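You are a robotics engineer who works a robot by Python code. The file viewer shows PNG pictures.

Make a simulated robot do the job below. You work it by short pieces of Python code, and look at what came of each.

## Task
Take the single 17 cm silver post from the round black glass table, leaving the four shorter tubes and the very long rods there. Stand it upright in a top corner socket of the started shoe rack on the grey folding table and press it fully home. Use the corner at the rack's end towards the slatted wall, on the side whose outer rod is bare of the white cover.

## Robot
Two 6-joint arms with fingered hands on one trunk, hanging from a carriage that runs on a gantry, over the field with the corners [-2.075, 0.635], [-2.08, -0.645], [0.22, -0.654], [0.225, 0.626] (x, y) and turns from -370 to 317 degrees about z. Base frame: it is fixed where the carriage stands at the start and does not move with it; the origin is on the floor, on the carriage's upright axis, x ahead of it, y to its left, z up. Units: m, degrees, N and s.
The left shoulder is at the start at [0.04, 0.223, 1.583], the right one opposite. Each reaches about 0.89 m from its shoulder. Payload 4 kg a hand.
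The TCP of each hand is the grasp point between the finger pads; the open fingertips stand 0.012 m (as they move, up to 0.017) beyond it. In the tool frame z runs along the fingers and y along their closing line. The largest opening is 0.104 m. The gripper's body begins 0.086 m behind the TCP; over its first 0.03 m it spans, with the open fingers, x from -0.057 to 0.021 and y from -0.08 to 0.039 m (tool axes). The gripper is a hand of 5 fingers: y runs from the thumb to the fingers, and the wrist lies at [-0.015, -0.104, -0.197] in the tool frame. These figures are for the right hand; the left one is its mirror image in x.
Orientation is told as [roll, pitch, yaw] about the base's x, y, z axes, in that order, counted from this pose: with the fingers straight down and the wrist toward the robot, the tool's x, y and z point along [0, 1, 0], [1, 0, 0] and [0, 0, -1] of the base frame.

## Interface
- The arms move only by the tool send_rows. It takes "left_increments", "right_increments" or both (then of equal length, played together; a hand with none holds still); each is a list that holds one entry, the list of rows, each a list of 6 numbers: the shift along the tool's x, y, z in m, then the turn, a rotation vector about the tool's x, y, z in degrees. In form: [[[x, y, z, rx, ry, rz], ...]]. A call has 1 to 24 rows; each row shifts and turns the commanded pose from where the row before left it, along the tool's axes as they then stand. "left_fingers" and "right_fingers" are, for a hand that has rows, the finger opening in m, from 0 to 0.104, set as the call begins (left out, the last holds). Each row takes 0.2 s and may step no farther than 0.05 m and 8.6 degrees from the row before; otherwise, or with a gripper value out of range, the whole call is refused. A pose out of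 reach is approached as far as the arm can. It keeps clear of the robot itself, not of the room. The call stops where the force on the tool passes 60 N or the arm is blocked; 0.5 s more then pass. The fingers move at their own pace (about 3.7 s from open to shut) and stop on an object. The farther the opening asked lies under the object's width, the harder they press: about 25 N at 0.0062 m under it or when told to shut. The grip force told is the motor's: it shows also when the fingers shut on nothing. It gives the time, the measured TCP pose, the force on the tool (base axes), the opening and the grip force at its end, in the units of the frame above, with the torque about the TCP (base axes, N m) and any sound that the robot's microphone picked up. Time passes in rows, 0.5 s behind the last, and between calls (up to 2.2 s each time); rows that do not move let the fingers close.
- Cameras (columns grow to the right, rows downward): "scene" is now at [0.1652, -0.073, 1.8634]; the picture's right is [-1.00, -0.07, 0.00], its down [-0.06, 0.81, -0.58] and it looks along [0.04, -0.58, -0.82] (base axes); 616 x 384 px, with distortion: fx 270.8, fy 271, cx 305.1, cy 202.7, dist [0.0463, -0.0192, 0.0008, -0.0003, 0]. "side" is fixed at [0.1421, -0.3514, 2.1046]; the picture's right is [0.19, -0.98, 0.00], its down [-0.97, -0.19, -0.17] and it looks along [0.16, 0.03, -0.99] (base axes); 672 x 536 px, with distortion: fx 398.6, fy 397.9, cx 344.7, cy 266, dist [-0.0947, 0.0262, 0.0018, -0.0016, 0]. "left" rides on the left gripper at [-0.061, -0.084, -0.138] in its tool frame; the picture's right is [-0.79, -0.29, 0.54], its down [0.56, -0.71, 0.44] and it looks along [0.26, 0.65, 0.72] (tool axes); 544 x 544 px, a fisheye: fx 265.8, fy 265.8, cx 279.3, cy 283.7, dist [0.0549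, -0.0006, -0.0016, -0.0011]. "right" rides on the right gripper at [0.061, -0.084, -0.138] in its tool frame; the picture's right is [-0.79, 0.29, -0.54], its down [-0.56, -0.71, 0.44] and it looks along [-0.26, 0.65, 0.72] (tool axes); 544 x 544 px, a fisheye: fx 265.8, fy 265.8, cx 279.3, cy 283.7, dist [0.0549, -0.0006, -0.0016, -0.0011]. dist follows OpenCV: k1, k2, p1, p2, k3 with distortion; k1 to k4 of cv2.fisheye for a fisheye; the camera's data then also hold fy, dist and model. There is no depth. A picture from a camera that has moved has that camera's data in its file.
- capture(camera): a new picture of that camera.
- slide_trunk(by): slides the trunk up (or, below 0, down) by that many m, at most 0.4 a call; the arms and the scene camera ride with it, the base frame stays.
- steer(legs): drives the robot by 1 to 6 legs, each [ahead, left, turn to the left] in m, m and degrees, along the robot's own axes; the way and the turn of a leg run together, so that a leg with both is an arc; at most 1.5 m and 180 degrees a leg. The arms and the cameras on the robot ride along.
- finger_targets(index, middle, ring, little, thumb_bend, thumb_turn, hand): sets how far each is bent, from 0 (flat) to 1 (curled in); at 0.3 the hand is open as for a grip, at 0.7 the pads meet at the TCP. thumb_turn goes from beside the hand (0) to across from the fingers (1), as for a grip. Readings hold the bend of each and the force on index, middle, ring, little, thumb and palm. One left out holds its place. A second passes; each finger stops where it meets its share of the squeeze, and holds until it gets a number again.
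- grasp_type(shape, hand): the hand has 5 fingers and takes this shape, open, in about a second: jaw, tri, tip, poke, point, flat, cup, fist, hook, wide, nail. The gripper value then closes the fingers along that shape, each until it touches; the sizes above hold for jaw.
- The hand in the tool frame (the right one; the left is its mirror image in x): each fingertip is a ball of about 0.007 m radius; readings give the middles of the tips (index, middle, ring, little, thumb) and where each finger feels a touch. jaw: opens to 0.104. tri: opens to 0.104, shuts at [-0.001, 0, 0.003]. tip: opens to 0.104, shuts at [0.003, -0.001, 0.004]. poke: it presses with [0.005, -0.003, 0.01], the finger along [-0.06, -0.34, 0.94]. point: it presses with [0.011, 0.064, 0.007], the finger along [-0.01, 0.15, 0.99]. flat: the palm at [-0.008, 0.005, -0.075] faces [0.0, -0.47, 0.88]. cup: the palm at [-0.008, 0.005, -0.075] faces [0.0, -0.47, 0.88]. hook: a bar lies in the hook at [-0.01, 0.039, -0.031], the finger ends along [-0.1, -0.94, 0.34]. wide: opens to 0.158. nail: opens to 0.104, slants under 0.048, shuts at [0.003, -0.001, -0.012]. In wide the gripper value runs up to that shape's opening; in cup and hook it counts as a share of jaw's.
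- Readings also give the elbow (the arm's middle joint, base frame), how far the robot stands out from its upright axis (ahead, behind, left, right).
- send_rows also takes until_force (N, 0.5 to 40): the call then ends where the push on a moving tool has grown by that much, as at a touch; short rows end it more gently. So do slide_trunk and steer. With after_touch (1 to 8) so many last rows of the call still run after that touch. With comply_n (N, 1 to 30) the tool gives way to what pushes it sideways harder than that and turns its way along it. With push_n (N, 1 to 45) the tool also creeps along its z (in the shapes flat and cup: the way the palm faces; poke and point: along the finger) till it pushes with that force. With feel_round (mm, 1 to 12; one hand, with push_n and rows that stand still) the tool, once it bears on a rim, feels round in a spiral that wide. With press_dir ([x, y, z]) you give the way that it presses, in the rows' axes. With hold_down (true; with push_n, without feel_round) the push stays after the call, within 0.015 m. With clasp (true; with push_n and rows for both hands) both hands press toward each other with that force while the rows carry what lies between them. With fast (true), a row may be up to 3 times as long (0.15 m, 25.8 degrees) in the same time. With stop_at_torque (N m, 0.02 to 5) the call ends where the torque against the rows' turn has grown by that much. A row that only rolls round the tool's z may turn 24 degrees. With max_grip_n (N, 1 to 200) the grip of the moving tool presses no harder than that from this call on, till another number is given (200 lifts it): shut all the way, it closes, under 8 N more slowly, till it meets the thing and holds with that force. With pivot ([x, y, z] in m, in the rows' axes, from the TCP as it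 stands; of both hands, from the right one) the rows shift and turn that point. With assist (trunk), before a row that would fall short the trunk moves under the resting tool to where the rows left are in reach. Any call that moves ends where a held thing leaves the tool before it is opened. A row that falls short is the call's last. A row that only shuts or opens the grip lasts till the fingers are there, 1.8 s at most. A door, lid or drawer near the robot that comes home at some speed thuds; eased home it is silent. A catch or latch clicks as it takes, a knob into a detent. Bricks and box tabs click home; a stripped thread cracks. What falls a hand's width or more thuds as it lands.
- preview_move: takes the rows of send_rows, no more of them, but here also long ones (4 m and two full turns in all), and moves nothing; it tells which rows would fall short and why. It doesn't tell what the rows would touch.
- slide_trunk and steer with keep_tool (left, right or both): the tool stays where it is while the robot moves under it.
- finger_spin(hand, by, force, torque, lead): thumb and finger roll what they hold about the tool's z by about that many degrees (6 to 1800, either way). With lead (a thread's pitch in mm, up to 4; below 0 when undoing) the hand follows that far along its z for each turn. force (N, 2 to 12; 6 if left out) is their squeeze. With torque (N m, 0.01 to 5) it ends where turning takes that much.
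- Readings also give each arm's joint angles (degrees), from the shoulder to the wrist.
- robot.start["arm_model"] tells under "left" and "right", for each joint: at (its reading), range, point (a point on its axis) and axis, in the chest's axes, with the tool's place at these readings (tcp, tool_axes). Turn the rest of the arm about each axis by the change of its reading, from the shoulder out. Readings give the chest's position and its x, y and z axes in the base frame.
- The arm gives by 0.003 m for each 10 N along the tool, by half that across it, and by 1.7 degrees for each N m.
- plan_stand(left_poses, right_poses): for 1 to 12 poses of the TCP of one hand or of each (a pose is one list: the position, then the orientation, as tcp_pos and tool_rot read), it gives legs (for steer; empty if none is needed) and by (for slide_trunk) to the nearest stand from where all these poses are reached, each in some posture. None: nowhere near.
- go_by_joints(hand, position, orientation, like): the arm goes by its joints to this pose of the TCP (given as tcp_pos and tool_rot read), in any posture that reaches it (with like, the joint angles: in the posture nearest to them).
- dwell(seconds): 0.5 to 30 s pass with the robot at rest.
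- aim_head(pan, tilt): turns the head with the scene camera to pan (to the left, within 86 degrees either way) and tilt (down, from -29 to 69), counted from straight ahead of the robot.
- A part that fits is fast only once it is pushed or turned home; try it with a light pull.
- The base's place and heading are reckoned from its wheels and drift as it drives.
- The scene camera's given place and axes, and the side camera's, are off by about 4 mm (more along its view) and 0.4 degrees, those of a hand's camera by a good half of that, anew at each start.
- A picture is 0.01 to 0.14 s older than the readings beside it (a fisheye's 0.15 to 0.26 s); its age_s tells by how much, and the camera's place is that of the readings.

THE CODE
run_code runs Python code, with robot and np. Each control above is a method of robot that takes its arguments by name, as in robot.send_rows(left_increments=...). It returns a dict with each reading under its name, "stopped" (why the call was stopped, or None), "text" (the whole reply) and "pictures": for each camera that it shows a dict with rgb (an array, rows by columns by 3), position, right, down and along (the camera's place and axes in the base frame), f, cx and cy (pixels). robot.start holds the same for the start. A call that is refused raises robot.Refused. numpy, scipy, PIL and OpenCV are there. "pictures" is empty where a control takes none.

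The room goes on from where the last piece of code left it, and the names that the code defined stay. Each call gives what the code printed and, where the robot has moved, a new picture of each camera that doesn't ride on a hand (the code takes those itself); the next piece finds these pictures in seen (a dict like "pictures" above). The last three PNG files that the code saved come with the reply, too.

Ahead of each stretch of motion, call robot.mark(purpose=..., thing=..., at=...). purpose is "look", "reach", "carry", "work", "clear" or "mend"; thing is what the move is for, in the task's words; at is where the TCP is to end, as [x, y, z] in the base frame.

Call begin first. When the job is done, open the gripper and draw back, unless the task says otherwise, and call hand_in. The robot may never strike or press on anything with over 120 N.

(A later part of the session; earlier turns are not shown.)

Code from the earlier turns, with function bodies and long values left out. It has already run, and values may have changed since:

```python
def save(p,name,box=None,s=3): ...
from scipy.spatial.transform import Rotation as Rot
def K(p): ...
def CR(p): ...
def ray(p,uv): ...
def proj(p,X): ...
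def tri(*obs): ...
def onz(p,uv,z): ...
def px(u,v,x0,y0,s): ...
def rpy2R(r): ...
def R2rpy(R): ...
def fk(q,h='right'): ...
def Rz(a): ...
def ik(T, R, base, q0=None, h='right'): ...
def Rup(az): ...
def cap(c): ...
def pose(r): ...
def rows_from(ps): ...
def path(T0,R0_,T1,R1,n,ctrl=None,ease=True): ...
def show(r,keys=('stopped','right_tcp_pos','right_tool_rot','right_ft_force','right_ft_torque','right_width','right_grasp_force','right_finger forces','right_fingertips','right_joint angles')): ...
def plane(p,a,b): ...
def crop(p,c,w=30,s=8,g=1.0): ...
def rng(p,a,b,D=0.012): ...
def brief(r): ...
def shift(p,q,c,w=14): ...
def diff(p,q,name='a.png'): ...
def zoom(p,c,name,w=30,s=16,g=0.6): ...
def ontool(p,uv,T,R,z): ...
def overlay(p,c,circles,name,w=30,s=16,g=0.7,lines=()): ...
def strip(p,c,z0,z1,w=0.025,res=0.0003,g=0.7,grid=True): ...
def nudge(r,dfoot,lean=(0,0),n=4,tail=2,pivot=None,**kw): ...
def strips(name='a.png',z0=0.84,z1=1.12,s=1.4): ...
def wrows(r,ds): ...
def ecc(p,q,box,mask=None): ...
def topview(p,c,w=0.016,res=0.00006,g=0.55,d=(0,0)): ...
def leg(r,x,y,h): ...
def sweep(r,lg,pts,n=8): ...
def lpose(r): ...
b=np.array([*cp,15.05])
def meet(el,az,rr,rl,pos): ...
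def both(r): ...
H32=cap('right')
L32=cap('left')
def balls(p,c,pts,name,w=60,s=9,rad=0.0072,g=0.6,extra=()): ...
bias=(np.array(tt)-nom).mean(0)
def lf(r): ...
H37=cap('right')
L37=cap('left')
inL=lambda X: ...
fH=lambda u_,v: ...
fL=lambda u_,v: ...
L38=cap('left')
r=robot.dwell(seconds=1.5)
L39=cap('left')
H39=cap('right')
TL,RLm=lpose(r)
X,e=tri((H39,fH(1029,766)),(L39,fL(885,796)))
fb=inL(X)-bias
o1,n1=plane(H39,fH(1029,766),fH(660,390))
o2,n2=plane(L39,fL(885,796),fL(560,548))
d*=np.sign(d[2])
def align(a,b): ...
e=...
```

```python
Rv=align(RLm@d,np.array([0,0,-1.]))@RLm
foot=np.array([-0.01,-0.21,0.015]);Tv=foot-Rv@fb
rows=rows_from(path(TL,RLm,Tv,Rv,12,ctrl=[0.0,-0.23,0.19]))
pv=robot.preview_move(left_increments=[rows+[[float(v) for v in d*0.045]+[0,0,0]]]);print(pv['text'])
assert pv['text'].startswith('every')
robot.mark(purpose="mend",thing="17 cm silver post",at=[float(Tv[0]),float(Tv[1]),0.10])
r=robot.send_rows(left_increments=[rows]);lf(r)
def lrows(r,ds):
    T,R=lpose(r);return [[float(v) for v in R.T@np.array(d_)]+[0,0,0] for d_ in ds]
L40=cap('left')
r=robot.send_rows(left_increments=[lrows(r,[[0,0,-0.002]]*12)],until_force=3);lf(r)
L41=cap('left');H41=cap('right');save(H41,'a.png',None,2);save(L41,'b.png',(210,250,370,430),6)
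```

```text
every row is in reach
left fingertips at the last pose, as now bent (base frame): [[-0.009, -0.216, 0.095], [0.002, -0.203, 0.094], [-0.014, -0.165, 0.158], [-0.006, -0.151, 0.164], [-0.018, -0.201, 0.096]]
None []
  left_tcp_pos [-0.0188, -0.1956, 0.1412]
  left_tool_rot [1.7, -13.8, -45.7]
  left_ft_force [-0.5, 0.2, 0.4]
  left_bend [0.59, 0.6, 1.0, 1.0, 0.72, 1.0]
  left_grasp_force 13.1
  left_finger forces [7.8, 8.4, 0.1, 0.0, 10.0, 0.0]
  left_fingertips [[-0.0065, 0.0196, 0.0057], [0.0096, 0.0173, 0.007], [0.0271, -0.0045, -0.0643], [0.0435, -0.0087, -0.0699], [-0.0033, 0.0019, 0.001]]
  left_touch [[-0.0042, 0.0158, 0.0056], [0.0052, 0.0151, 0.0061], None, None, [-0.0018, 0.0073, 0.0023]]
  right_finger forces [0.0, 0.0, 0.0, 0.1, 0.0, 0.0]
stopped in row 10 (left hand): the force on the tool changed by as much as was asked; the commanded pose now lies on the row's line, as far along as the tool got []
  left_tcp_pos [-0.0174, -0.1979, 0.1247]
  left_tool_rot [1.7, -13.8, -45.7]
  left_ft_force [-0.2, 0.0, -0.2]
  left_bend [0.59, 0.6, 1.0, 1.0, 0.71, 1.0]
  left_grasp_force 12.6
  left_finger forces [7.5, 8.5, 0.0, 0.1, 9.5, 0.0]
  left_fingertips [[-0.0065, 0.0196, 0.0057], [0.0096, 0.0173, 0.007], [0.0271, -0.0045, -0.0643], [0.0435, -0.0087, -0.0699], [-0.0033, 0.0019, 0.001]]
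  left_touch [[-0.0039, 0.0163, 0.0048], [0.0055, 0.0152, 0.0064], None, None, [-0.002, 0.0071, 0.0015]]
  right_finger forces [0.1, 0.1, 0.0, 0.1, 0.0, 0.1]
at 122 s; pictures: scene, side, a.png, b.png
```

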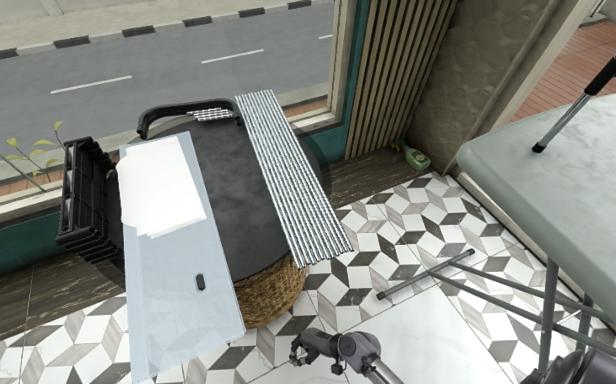

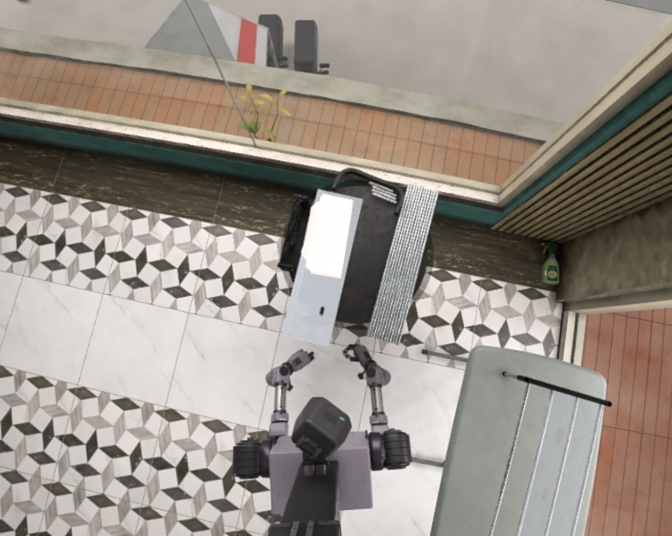

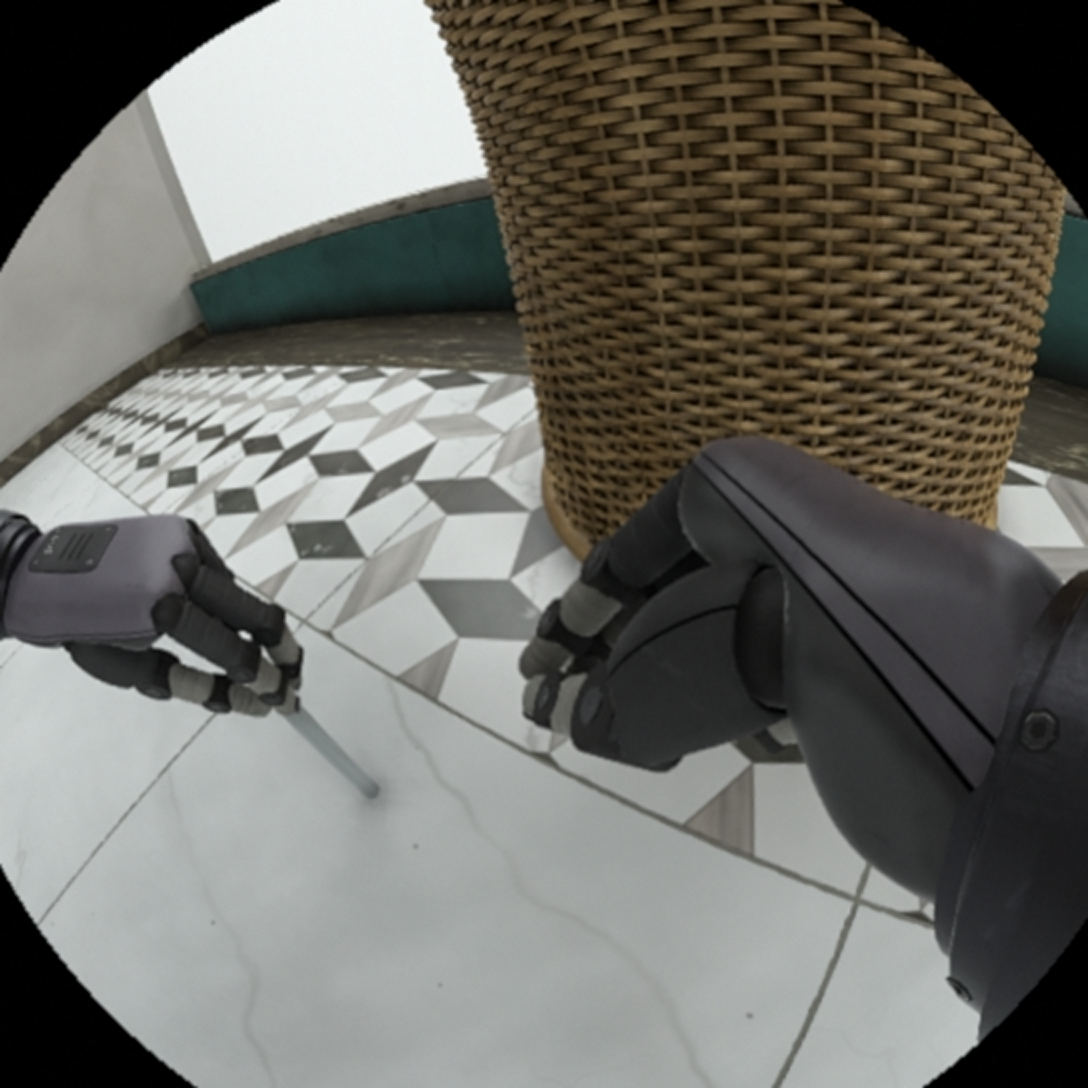

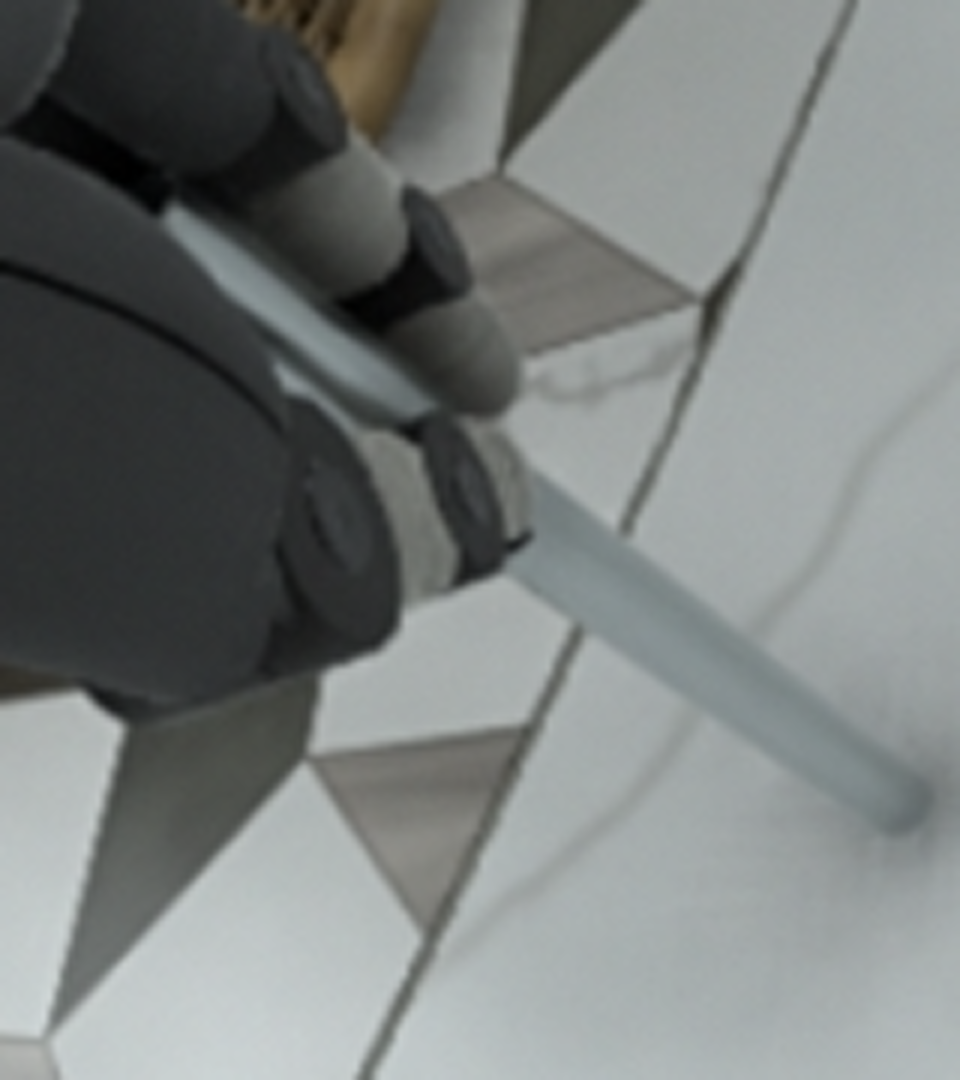

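```python
r=robot.send_rows(left_increments=[lrows(r,[[0,0,-0.001]]*8)+[[0]*6]*2],until_force=25);lf(r)
L42=cap('left');H42=cap('right');save(H42,'a.png',(0,230,220,430),5);save(L42,'b.png',(210,250,370,430),6)
```

```text
None []
  left_tcp_pos [-0.0184, -0.1973, 0.1194]
  left_tool_rot [1.9, -14.0, -45.7]
  left_ft_force [-0.5, 0.1, 6.1]
  left_mean force [0.1, -0.02, 6.02]
  left_bend [0.59, 0.6, 1.0, 1.0, 0.72, 1.0]
  left_grasp_force 13.6
  left_finger forces [7.0, 10.0, 0.0, 0.1, 9.7, 0.0]
  left_fingertips [[-0.0068, 0.0179, 0.0062], [0.0099, 0.0182, 0.007], [0.0271, -0.0045, -0.0643], [0.0435, -0.0087, -0.0699], [-0.004, 0.0029, 0.0001]]
  left_touch [[-0.0031, 0.0163, 0.0057], [0.006, 0.0162, 0.0056], None, None, [-0.001, 0.0071, 0.0022]]
  right_finger forces [0.0, 0.1, 0.0, 0.0, 0.1, 0.1]
at 124 s; pictures: scene, side, a.png, b.png
```

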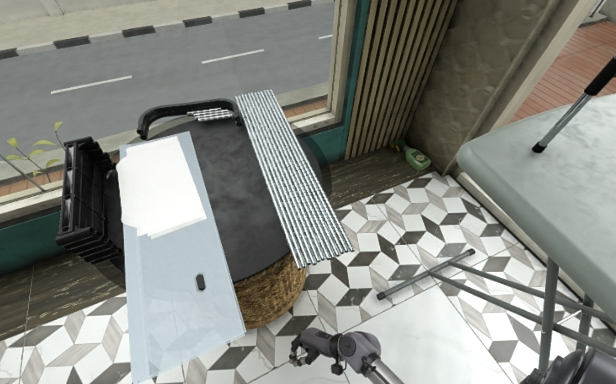

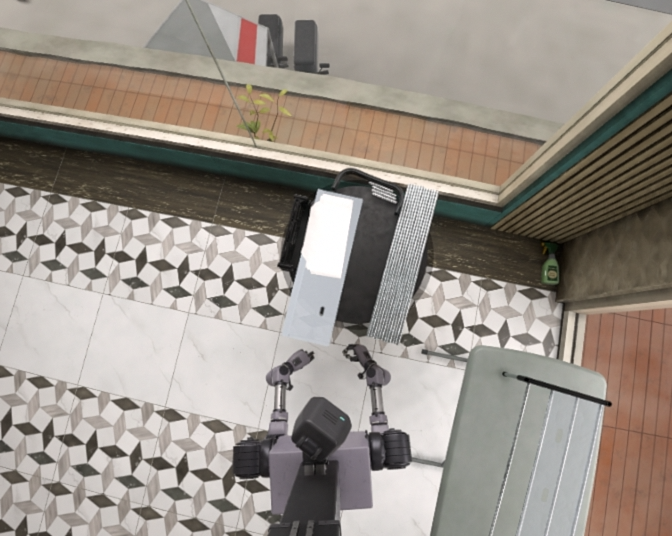

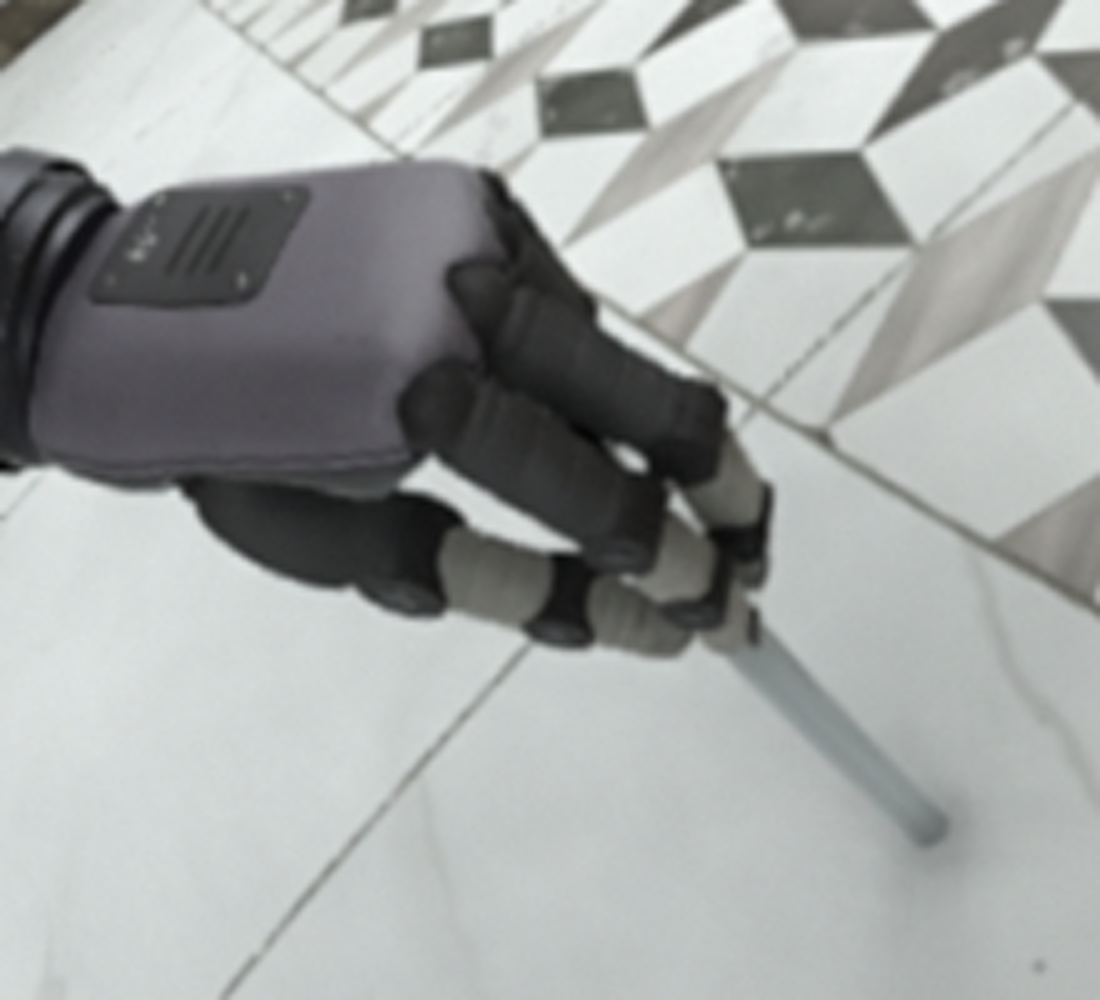

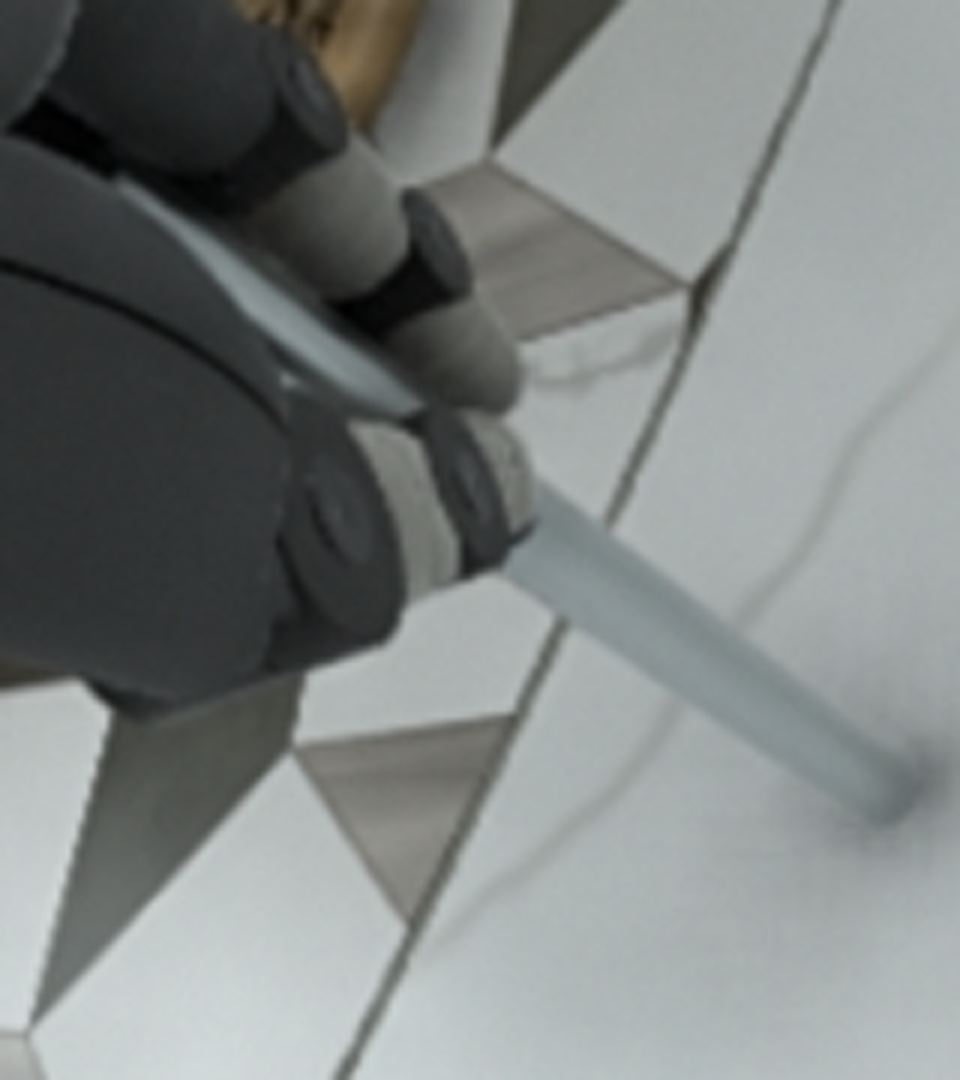

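```python
r=robot.send_rows(left_increments=[lrows(r,[[0,0,0.0007]]*2)+[[0]*6]*3],max_grip_n=6);lf(r)
```

```text
None []
  left_tcp_pos [-0.0167, -0.1979, 0.1205]
  left_tool_rot [1.9, -14.1, -45.7]
  left_ft_force [0.2, -0.3, 3.3]
  left_mean force [-0.04, 0.08, 4.0]
  left_bend [0.59, 0.59, 1.0, 1.0, 0.71, 1.0]
  left_grasp_force 10.5
  left_finger forces [5.9, 8.2, 0.0, 0.1, 7.0, 0.1]
  left_fingertips [[-0.0069, 0.0196, 0.005], [0.0099, 0.0182, 0.007], [0.0271, -0.0045, -0.0643], [0.0435, -0.0087, -0.0699], [-0.0044, 0.003, 0.0009]]
  left_touch [[-0.0028, 0.0155, 0.0041], [0.0051, 0.0162, 0.0063], None, None, [-0.001, 0.0072, 0.0016]]
  right_finger forces [0.0, 0.0, 0.0, 0.1, 0.1, 0.1]
at 125 s; pictures: scene, side
```

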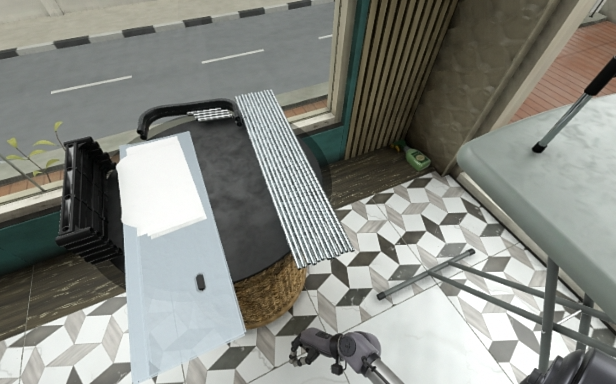

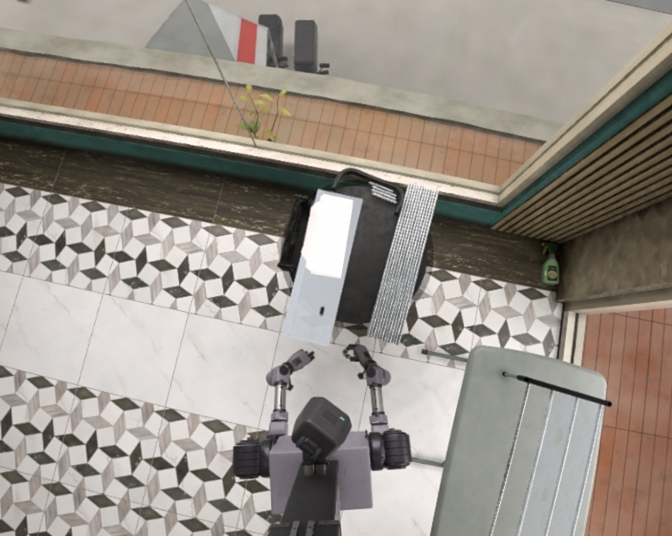

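```python
r=robot.finger_targets(thumb_bend=0.725,hand="left");lf(r)
```

```text
None []
  left_tcp_pos [-0.0175, -0.1982, 0.1189]
  left_tool_rot [1.9, -14.0, -45.7]
  left_ft_force [0.2, 1.1, 0.4]
  left_mean force [0.22, 0.11, 1.74]
  left_bend [0.6, 0.59, 1.0, 1.0, 0.73, 1.0]
  left_grasp_force 3.2
  left_finger forces [0.9, 2.6, 0.0, 0.0, 2.5, 0.0]
  left_fingertips [[-0.0071, 0.0185, 0.0056], [0.0099, 0.0182, 0.007], [0.0271, -0.0045, -0.0643], [0.0435, -0.0087, -0.0699], [-0.0024, -0.0013, 0.0011]]
  left_touch [[-0.0014, 0.0141, 0.0052], [0.0074, 0.0147, 0.0062], None, None, [-0.0002, 0.0049, 0.0017]]
  right_finger forces [0.0, 0.0, 0.0, 0.0, 0.0, 0.0]
at 126 s; pictures: scene, side
```

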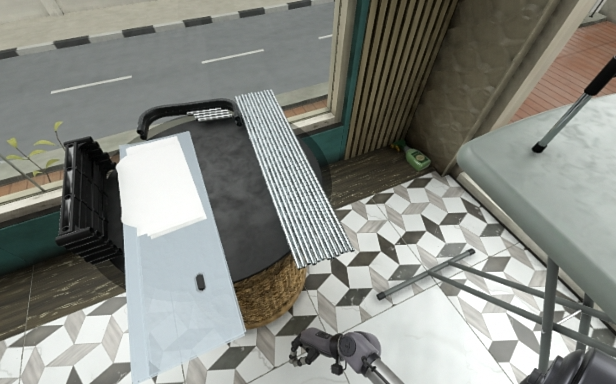

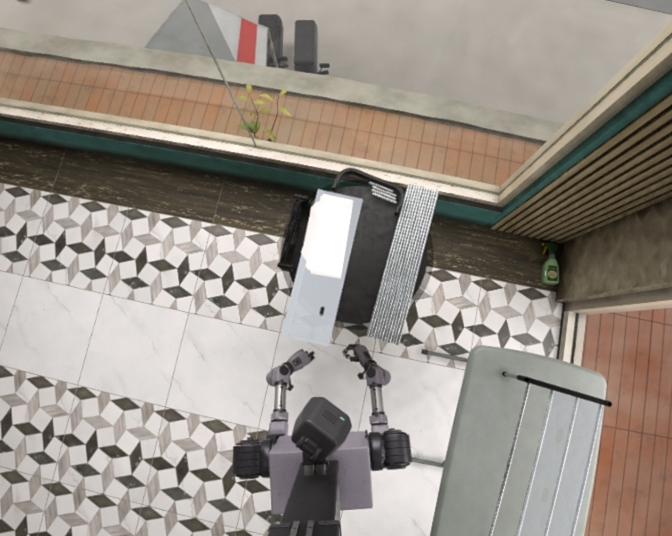

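```python
r=robot.send_rows(left_increments=[lrows(r,[[0,0,-0.0015]]*22)],until_force=8);lf(r)
L43=cap('left');H43=cap('right');save(H43,'a.png',(0,230,220,430),5);save(L43,'b.png',(190,220,370,430),5)
```

```text
stopped in row 13 (left hand): the held thing left the tool; the commanded pose is now the measured one []
  left_tcp_pos [-0.0184, -0.1969, 0.1006]
  left_tool_rot [1.9, -13.9, -45.7]
  left_ft_force [0.1, 0.3, -0.5]
  left_bend [0.61, 0.62, 1.0, 1.0, 0.74, 1.0]
  left_grasp_force 0.0
  left_finger forces [0.0, 0.0, 0.0, 0.0, 0.0, 0.0]
  left_fingertips [[-0.0068, 0.017, 0.0045], [0.0098, 0.0155, 0.0066], [0.0271, -0.0045, -0.0643], [0.0435, -0.0087, -0.0699], [-0.004, 0.0017, 0.0005]]
  right_finger forces [0.0, 0.1, 0.0, 0.0, 0.0, 0.0]
at 129 s; pictures: scene, side, a.png, b.png
```

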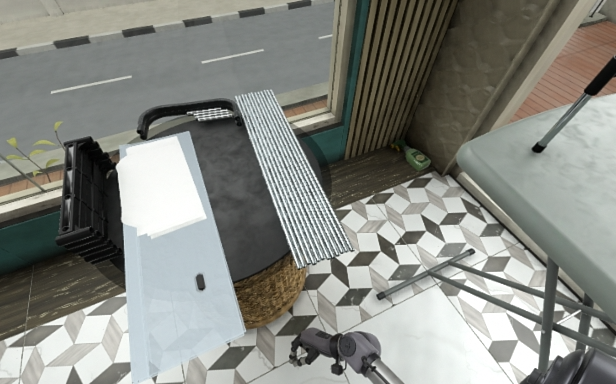

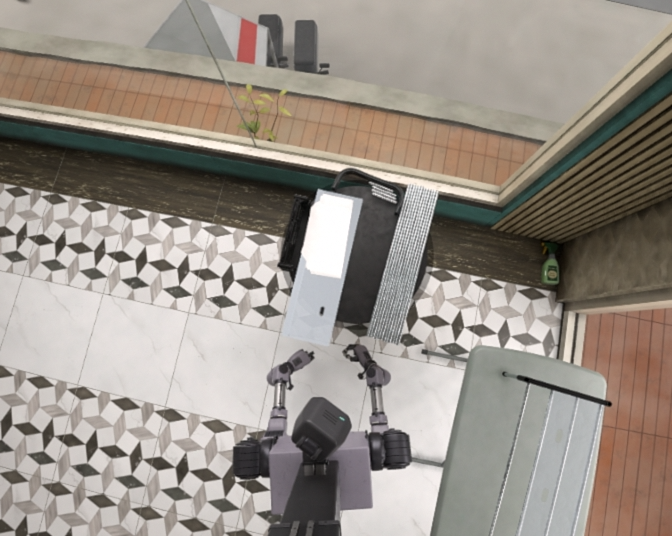

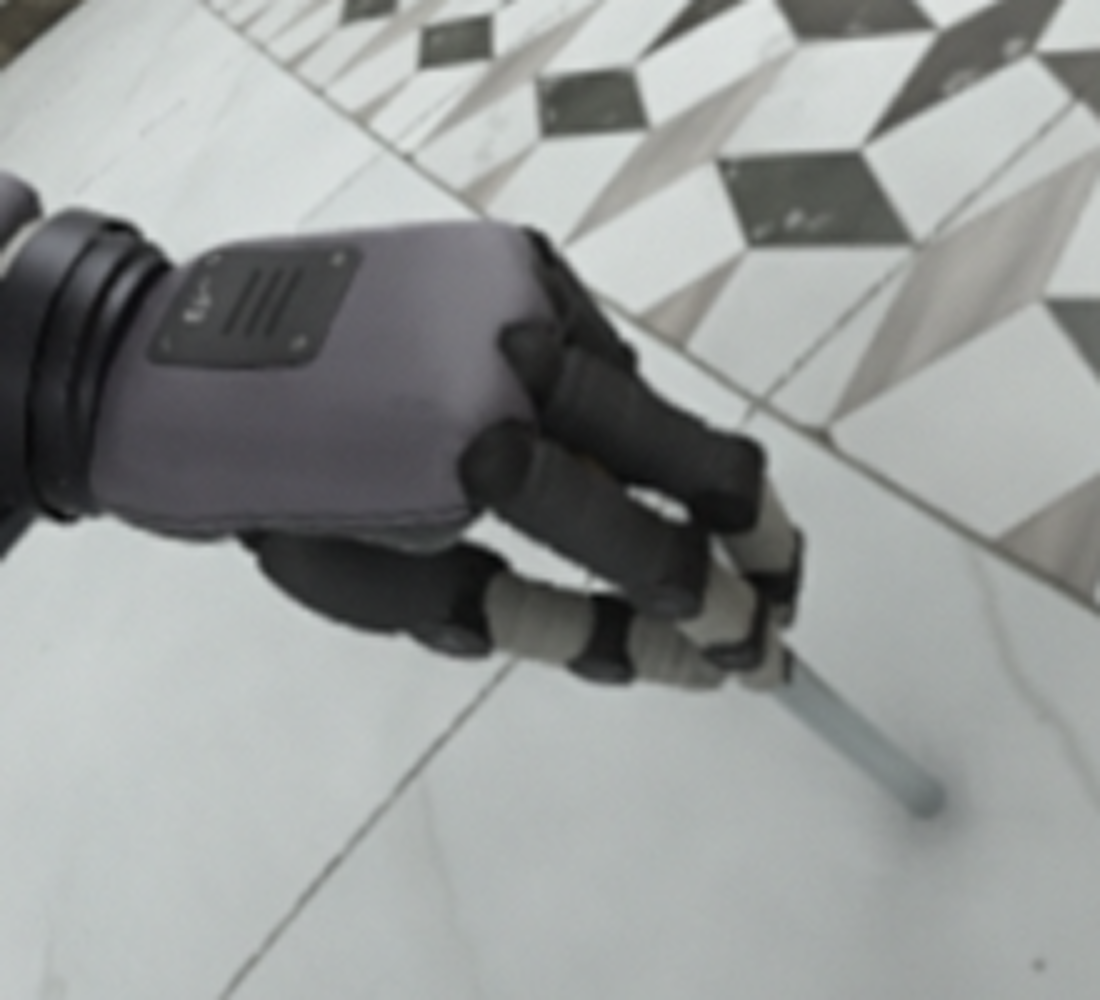

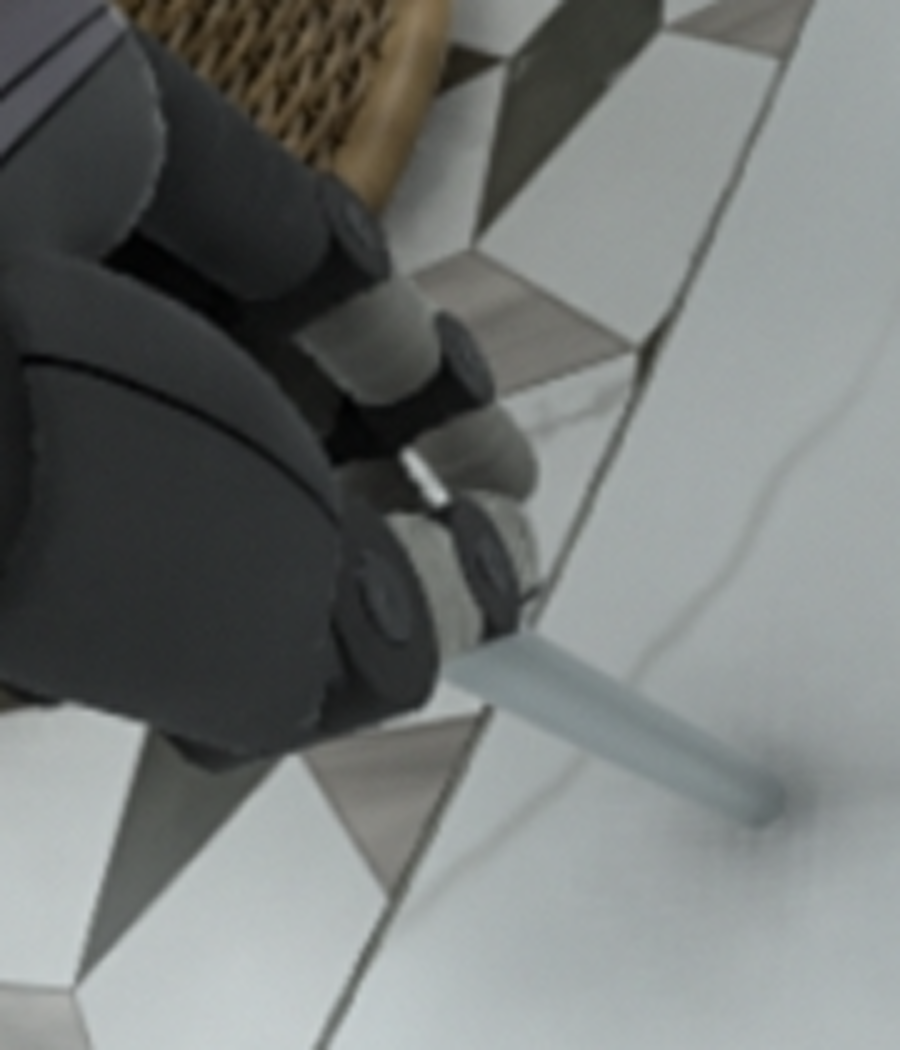

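```python
r=robot.dwell(seconds=1);lf(r)
L44=cap('left');H44=cap('right');S44=cap('side');save(H44,'a.png',(0,230,220,430),5);save(L44,'b.png',(130,220,370,450),5);save(S44,'c.png',(270,330,340,400),12)
```

```text
None []
  left_tcp_pos [-0.018, -0.1967, 0.1004]
  left_tool_rot [1.9, -13.9, -45.7]
  left_ft_force [-0.5, -0.9, 0.0]
  left_mean force [0.12, -0.1, 0.02]
  left_bend [0.61, 0.62, 1.0, 1.0, 0.74, 1.0]
  left_grasp_force 0.4
  left_finger forces [0.0, 0.0, 0.1, 0.0, 0.1, 0.0]
  left_fingertips [[-0.0068, 0.017, 0.0045], [0.0098, 0.0155, 0.0066], [0.0271, -0.0045, -0.0643], [0.0435, -0.0087, -0.0699], [-0.004, 0.0017, 0.0005]]
  right_finger forces [0.0, 0.0, 0.1, 0.0, 0.0, 0.0]
at 130 s; pictures: scene, side, a.png, b.png, c.png
```

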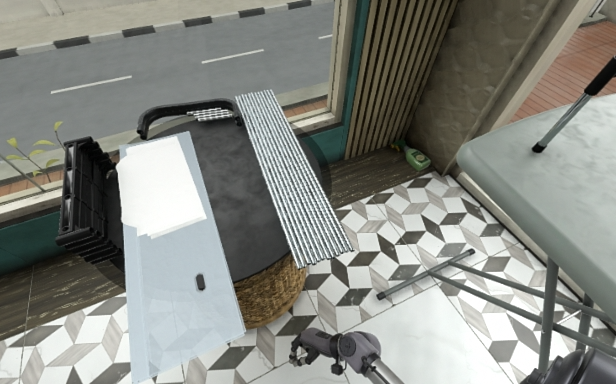

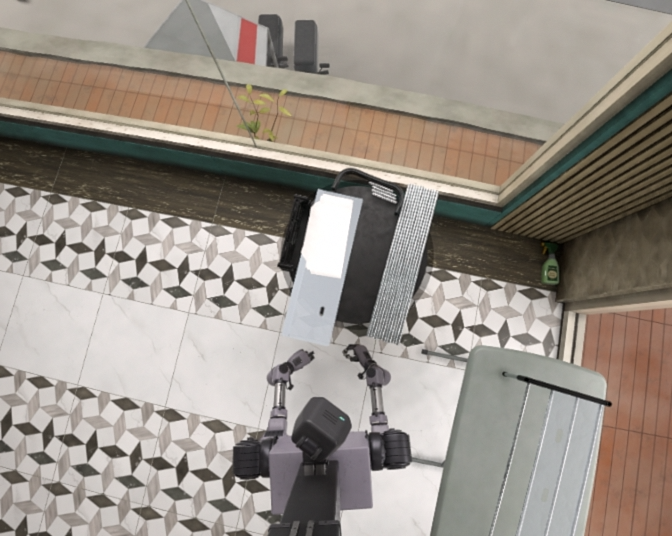

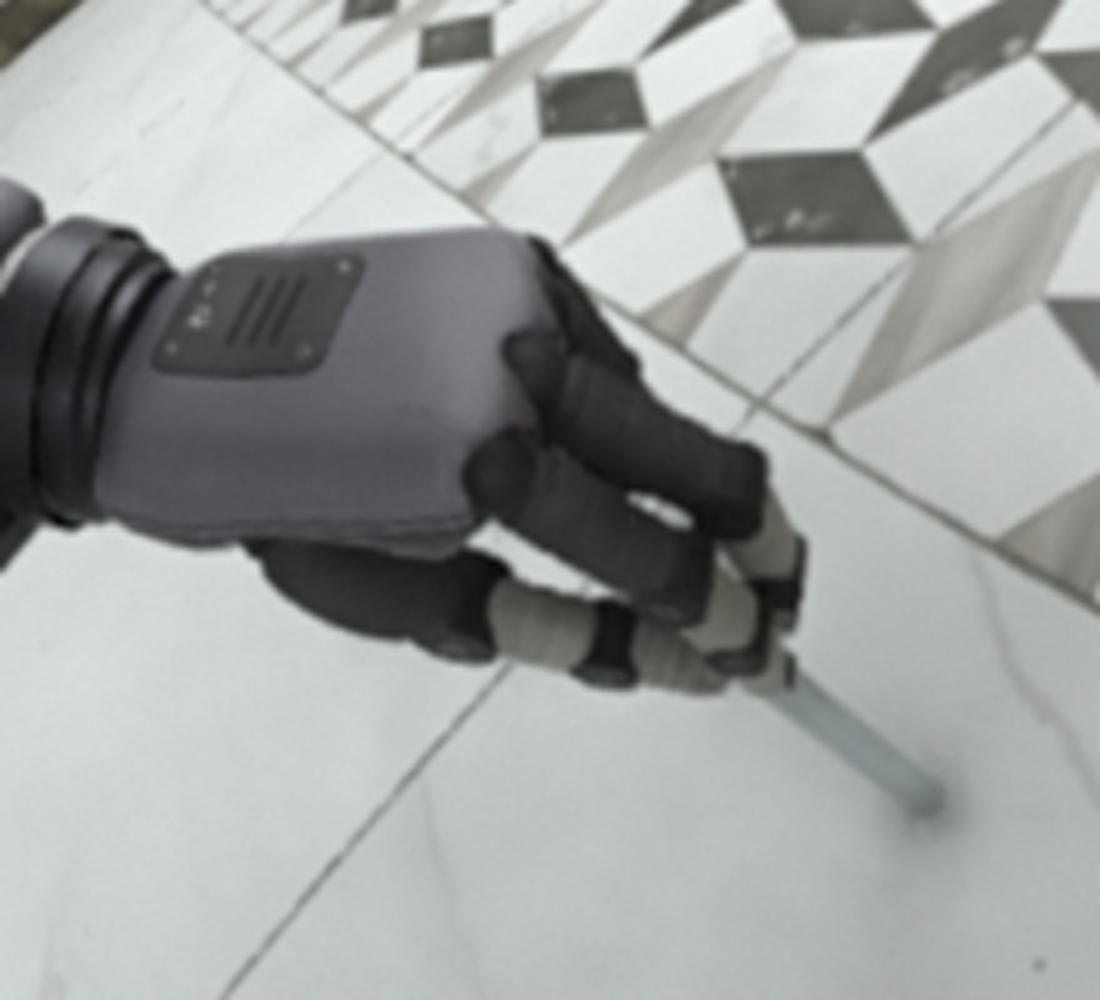

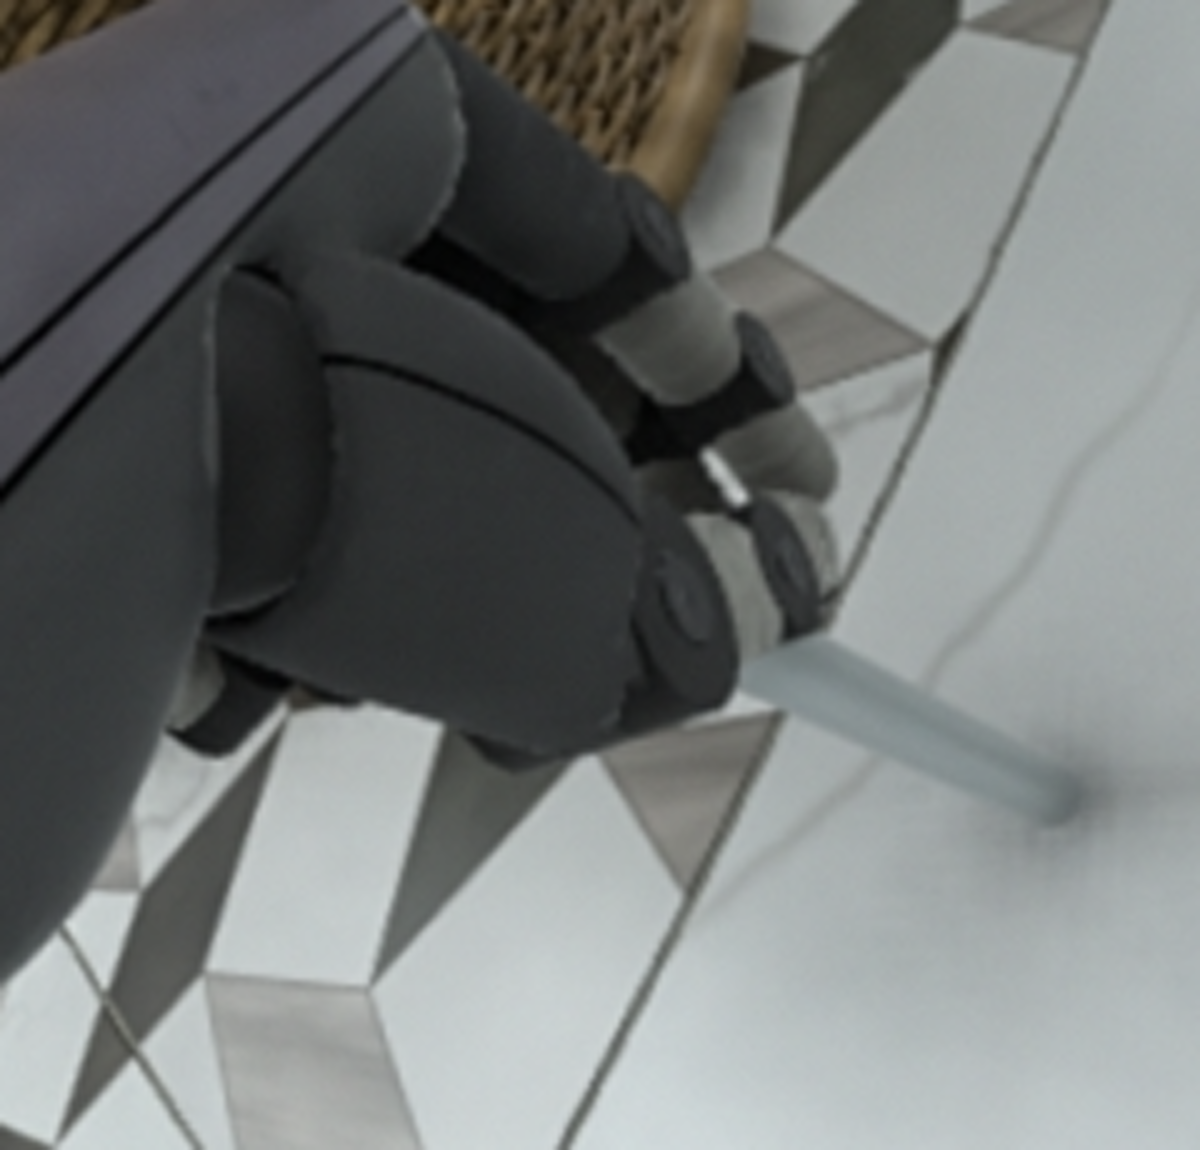

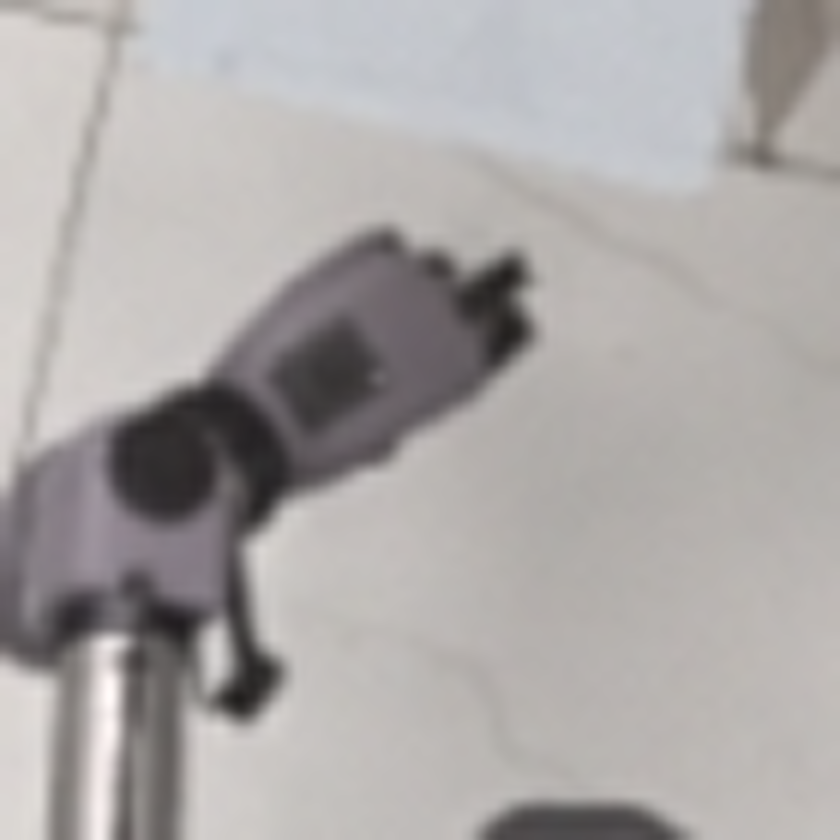

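```python
TL,RLm=lpose(r)
fH=lambda u_,v:px(u_,v,0,230,5);fL=lambda u_,v:px(u_,v,130,220,5)
X,e=tri((H44,fH(926,797)),(L44,fL(1051,799)));print(X,e,inL(X)-bias,inL(onz(L44,fL(1051,799),0)))
o1,n1=plane(H44,fH(926,797),fH(800,700));o2,n2=plane(L44,fL(1051,799),fL(800,670))
dw=np.cross(n1,n2);dw/=np.linalg.norm(dw);dw*=np.sign(dw[2]);print('up',dw,np.degrees(np.arccos(n1@n2)))
for s in (0.1,0.14,0.17): print(s,inL(X+s*dw)-bias)
T32,R32=np.array([0.0108,-0.268,0.2348]),rpy2R([-29.8,-35.3,-30.1])
def onx(p,uv,T,R,x):
    o,d_=ray(p,uv);o=R.T@(o-T);d_=R.T@d_;return o+d_*(x-o[0])/d_[0]
off=np.array([0,-2.2])
for n,uv,x in (('idx MCP',(75,293),-0.02),('idx PIP',(177,343),-0.02),('idx DIP',(236,406),-0.017),('idx tip',(277,456),-0.0085),('ring DIP',(182,438),0.019),('ring tip',(153,427),0.0266),('th MCP',(66,530),-0.011),('th IP',(150,572),-0.009),('palm edge',(150,345),0.0),('palm edge2',(70,420),0.0)):
    print(n,onx(H32,np.array(px(*uv,0,0,2))+off,T32,R32,x))
zoom(H32,(85,215),'a.png',85,6,0.5);zoom(L32,(365,300),'b.png',75,7,0.4)
```

```text
[-0.0053 -0.2     0.003 ] [np.float64(0.0017762554441665694), np.float64(0.0017762554441665631)] [ 0.0026 -0.0121  0.0979] [ 0.0063 -0.0108  0.101 ]
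up [-0.0644  0.0953  0.9934] 98.83281421792842
0.1 [ 0.0079  0.0008 -0.0012]
0.14 [ 0.01    0.006  -0.0408]
0.17 [ 0.0116  0.0098 -0.0705]
idx MCP [-0.02    0.0302 -0.0751]
idx PIP [-0.02    0.0362 -0.0331]
idx DIP [-0.017   0.0308 -0.0096]
idx tip [-0.0085  0.0232  0.0048]
ring DIP [ 0.019  -0.002  -0.0391]
ring tip [ 0.0266 -0.0089 -0.0565]
th MCP [-0.011  -0.041  -0.0517]
th IP [-0.009  -0.034  -0.0163]
palm edge [ 0.      0.0247 -0.0549]
palm edge2 [ 0.     -0.0135 -0.0738]
at 130 s; pictures: a.png, b.png
```

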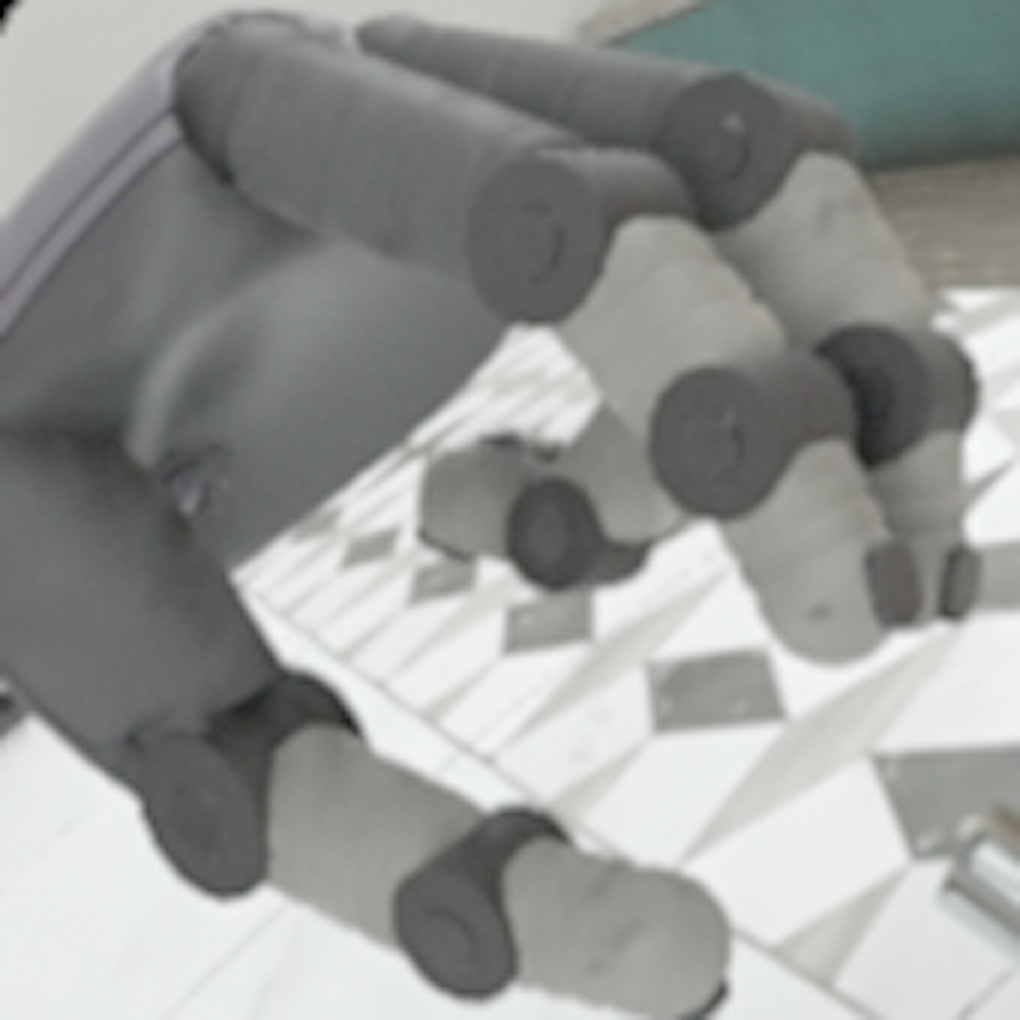

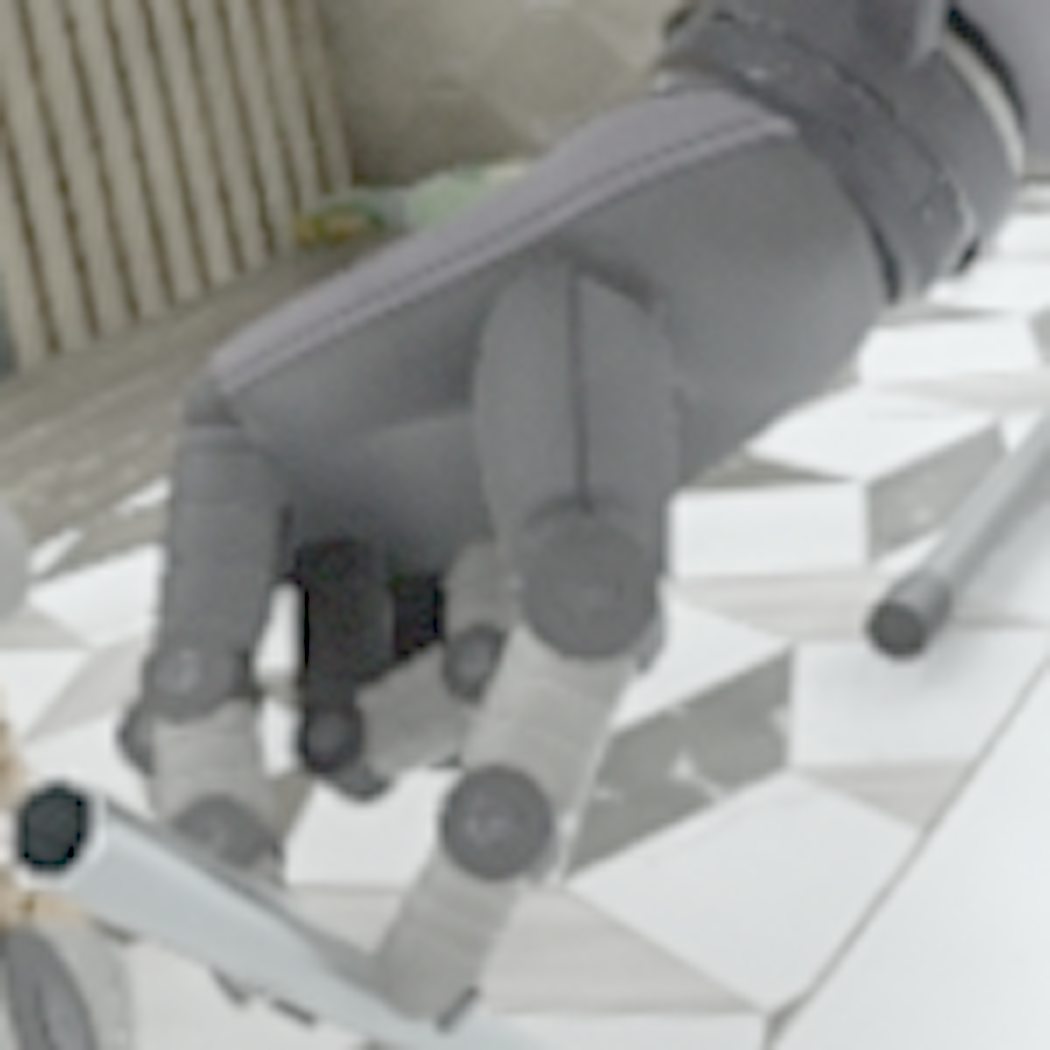

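```python
r=robot.grasp_type(shape="hook",hand="right");print(r['right_bend'],r['right_fingertips'],r['right_width'])
H45=cap('right')
r=robot.send_rows(right_increments=[[[0]*6]*12],right_fingers=0.0,max_grip_n=200);print(r['right_bend'],r['right_fingertips'],r['right_width'],r['right_grasp_force'],r['right_finger forces'])
H46=cap('right');C46=cap('scene')
save(np.hstack([H45['rgb'][180:480,200:500],H46['rgb'][180:480,200:500]]),'a.png',None,2.5);save(C46,'b.png',(230,310,390,384),7)
```

```text
[0.56, 0.48, 0.55, 0.63, 0.78, 0.13] [[0.0091, 0.0352, -0.0152], [-0.0105, 0.0415, -0.0082], [-0.0294, 0.0325, -0.0153], [-0.0479, 0.0242, -0.0276], [0.0495, 0.0493, -0.0415]] 0.0402
[1.0, 1.0, 1.0, 0.99, 0.81, 0.14] [[0.0067, 0.0012, -0.0617], [-0.0099, -0.0009, -0.0634], [-0.0272, -0.0016, -0.0633], [-0.0439, -0.0016, -0.066], [0.0395, 0.0535, -0.043]] 0.0 25.4 [0.1, 0.0, 0.0, 0.1, 0.0, 0.0]
at 135 s; pictures: scene, side, a.png, b.png
```

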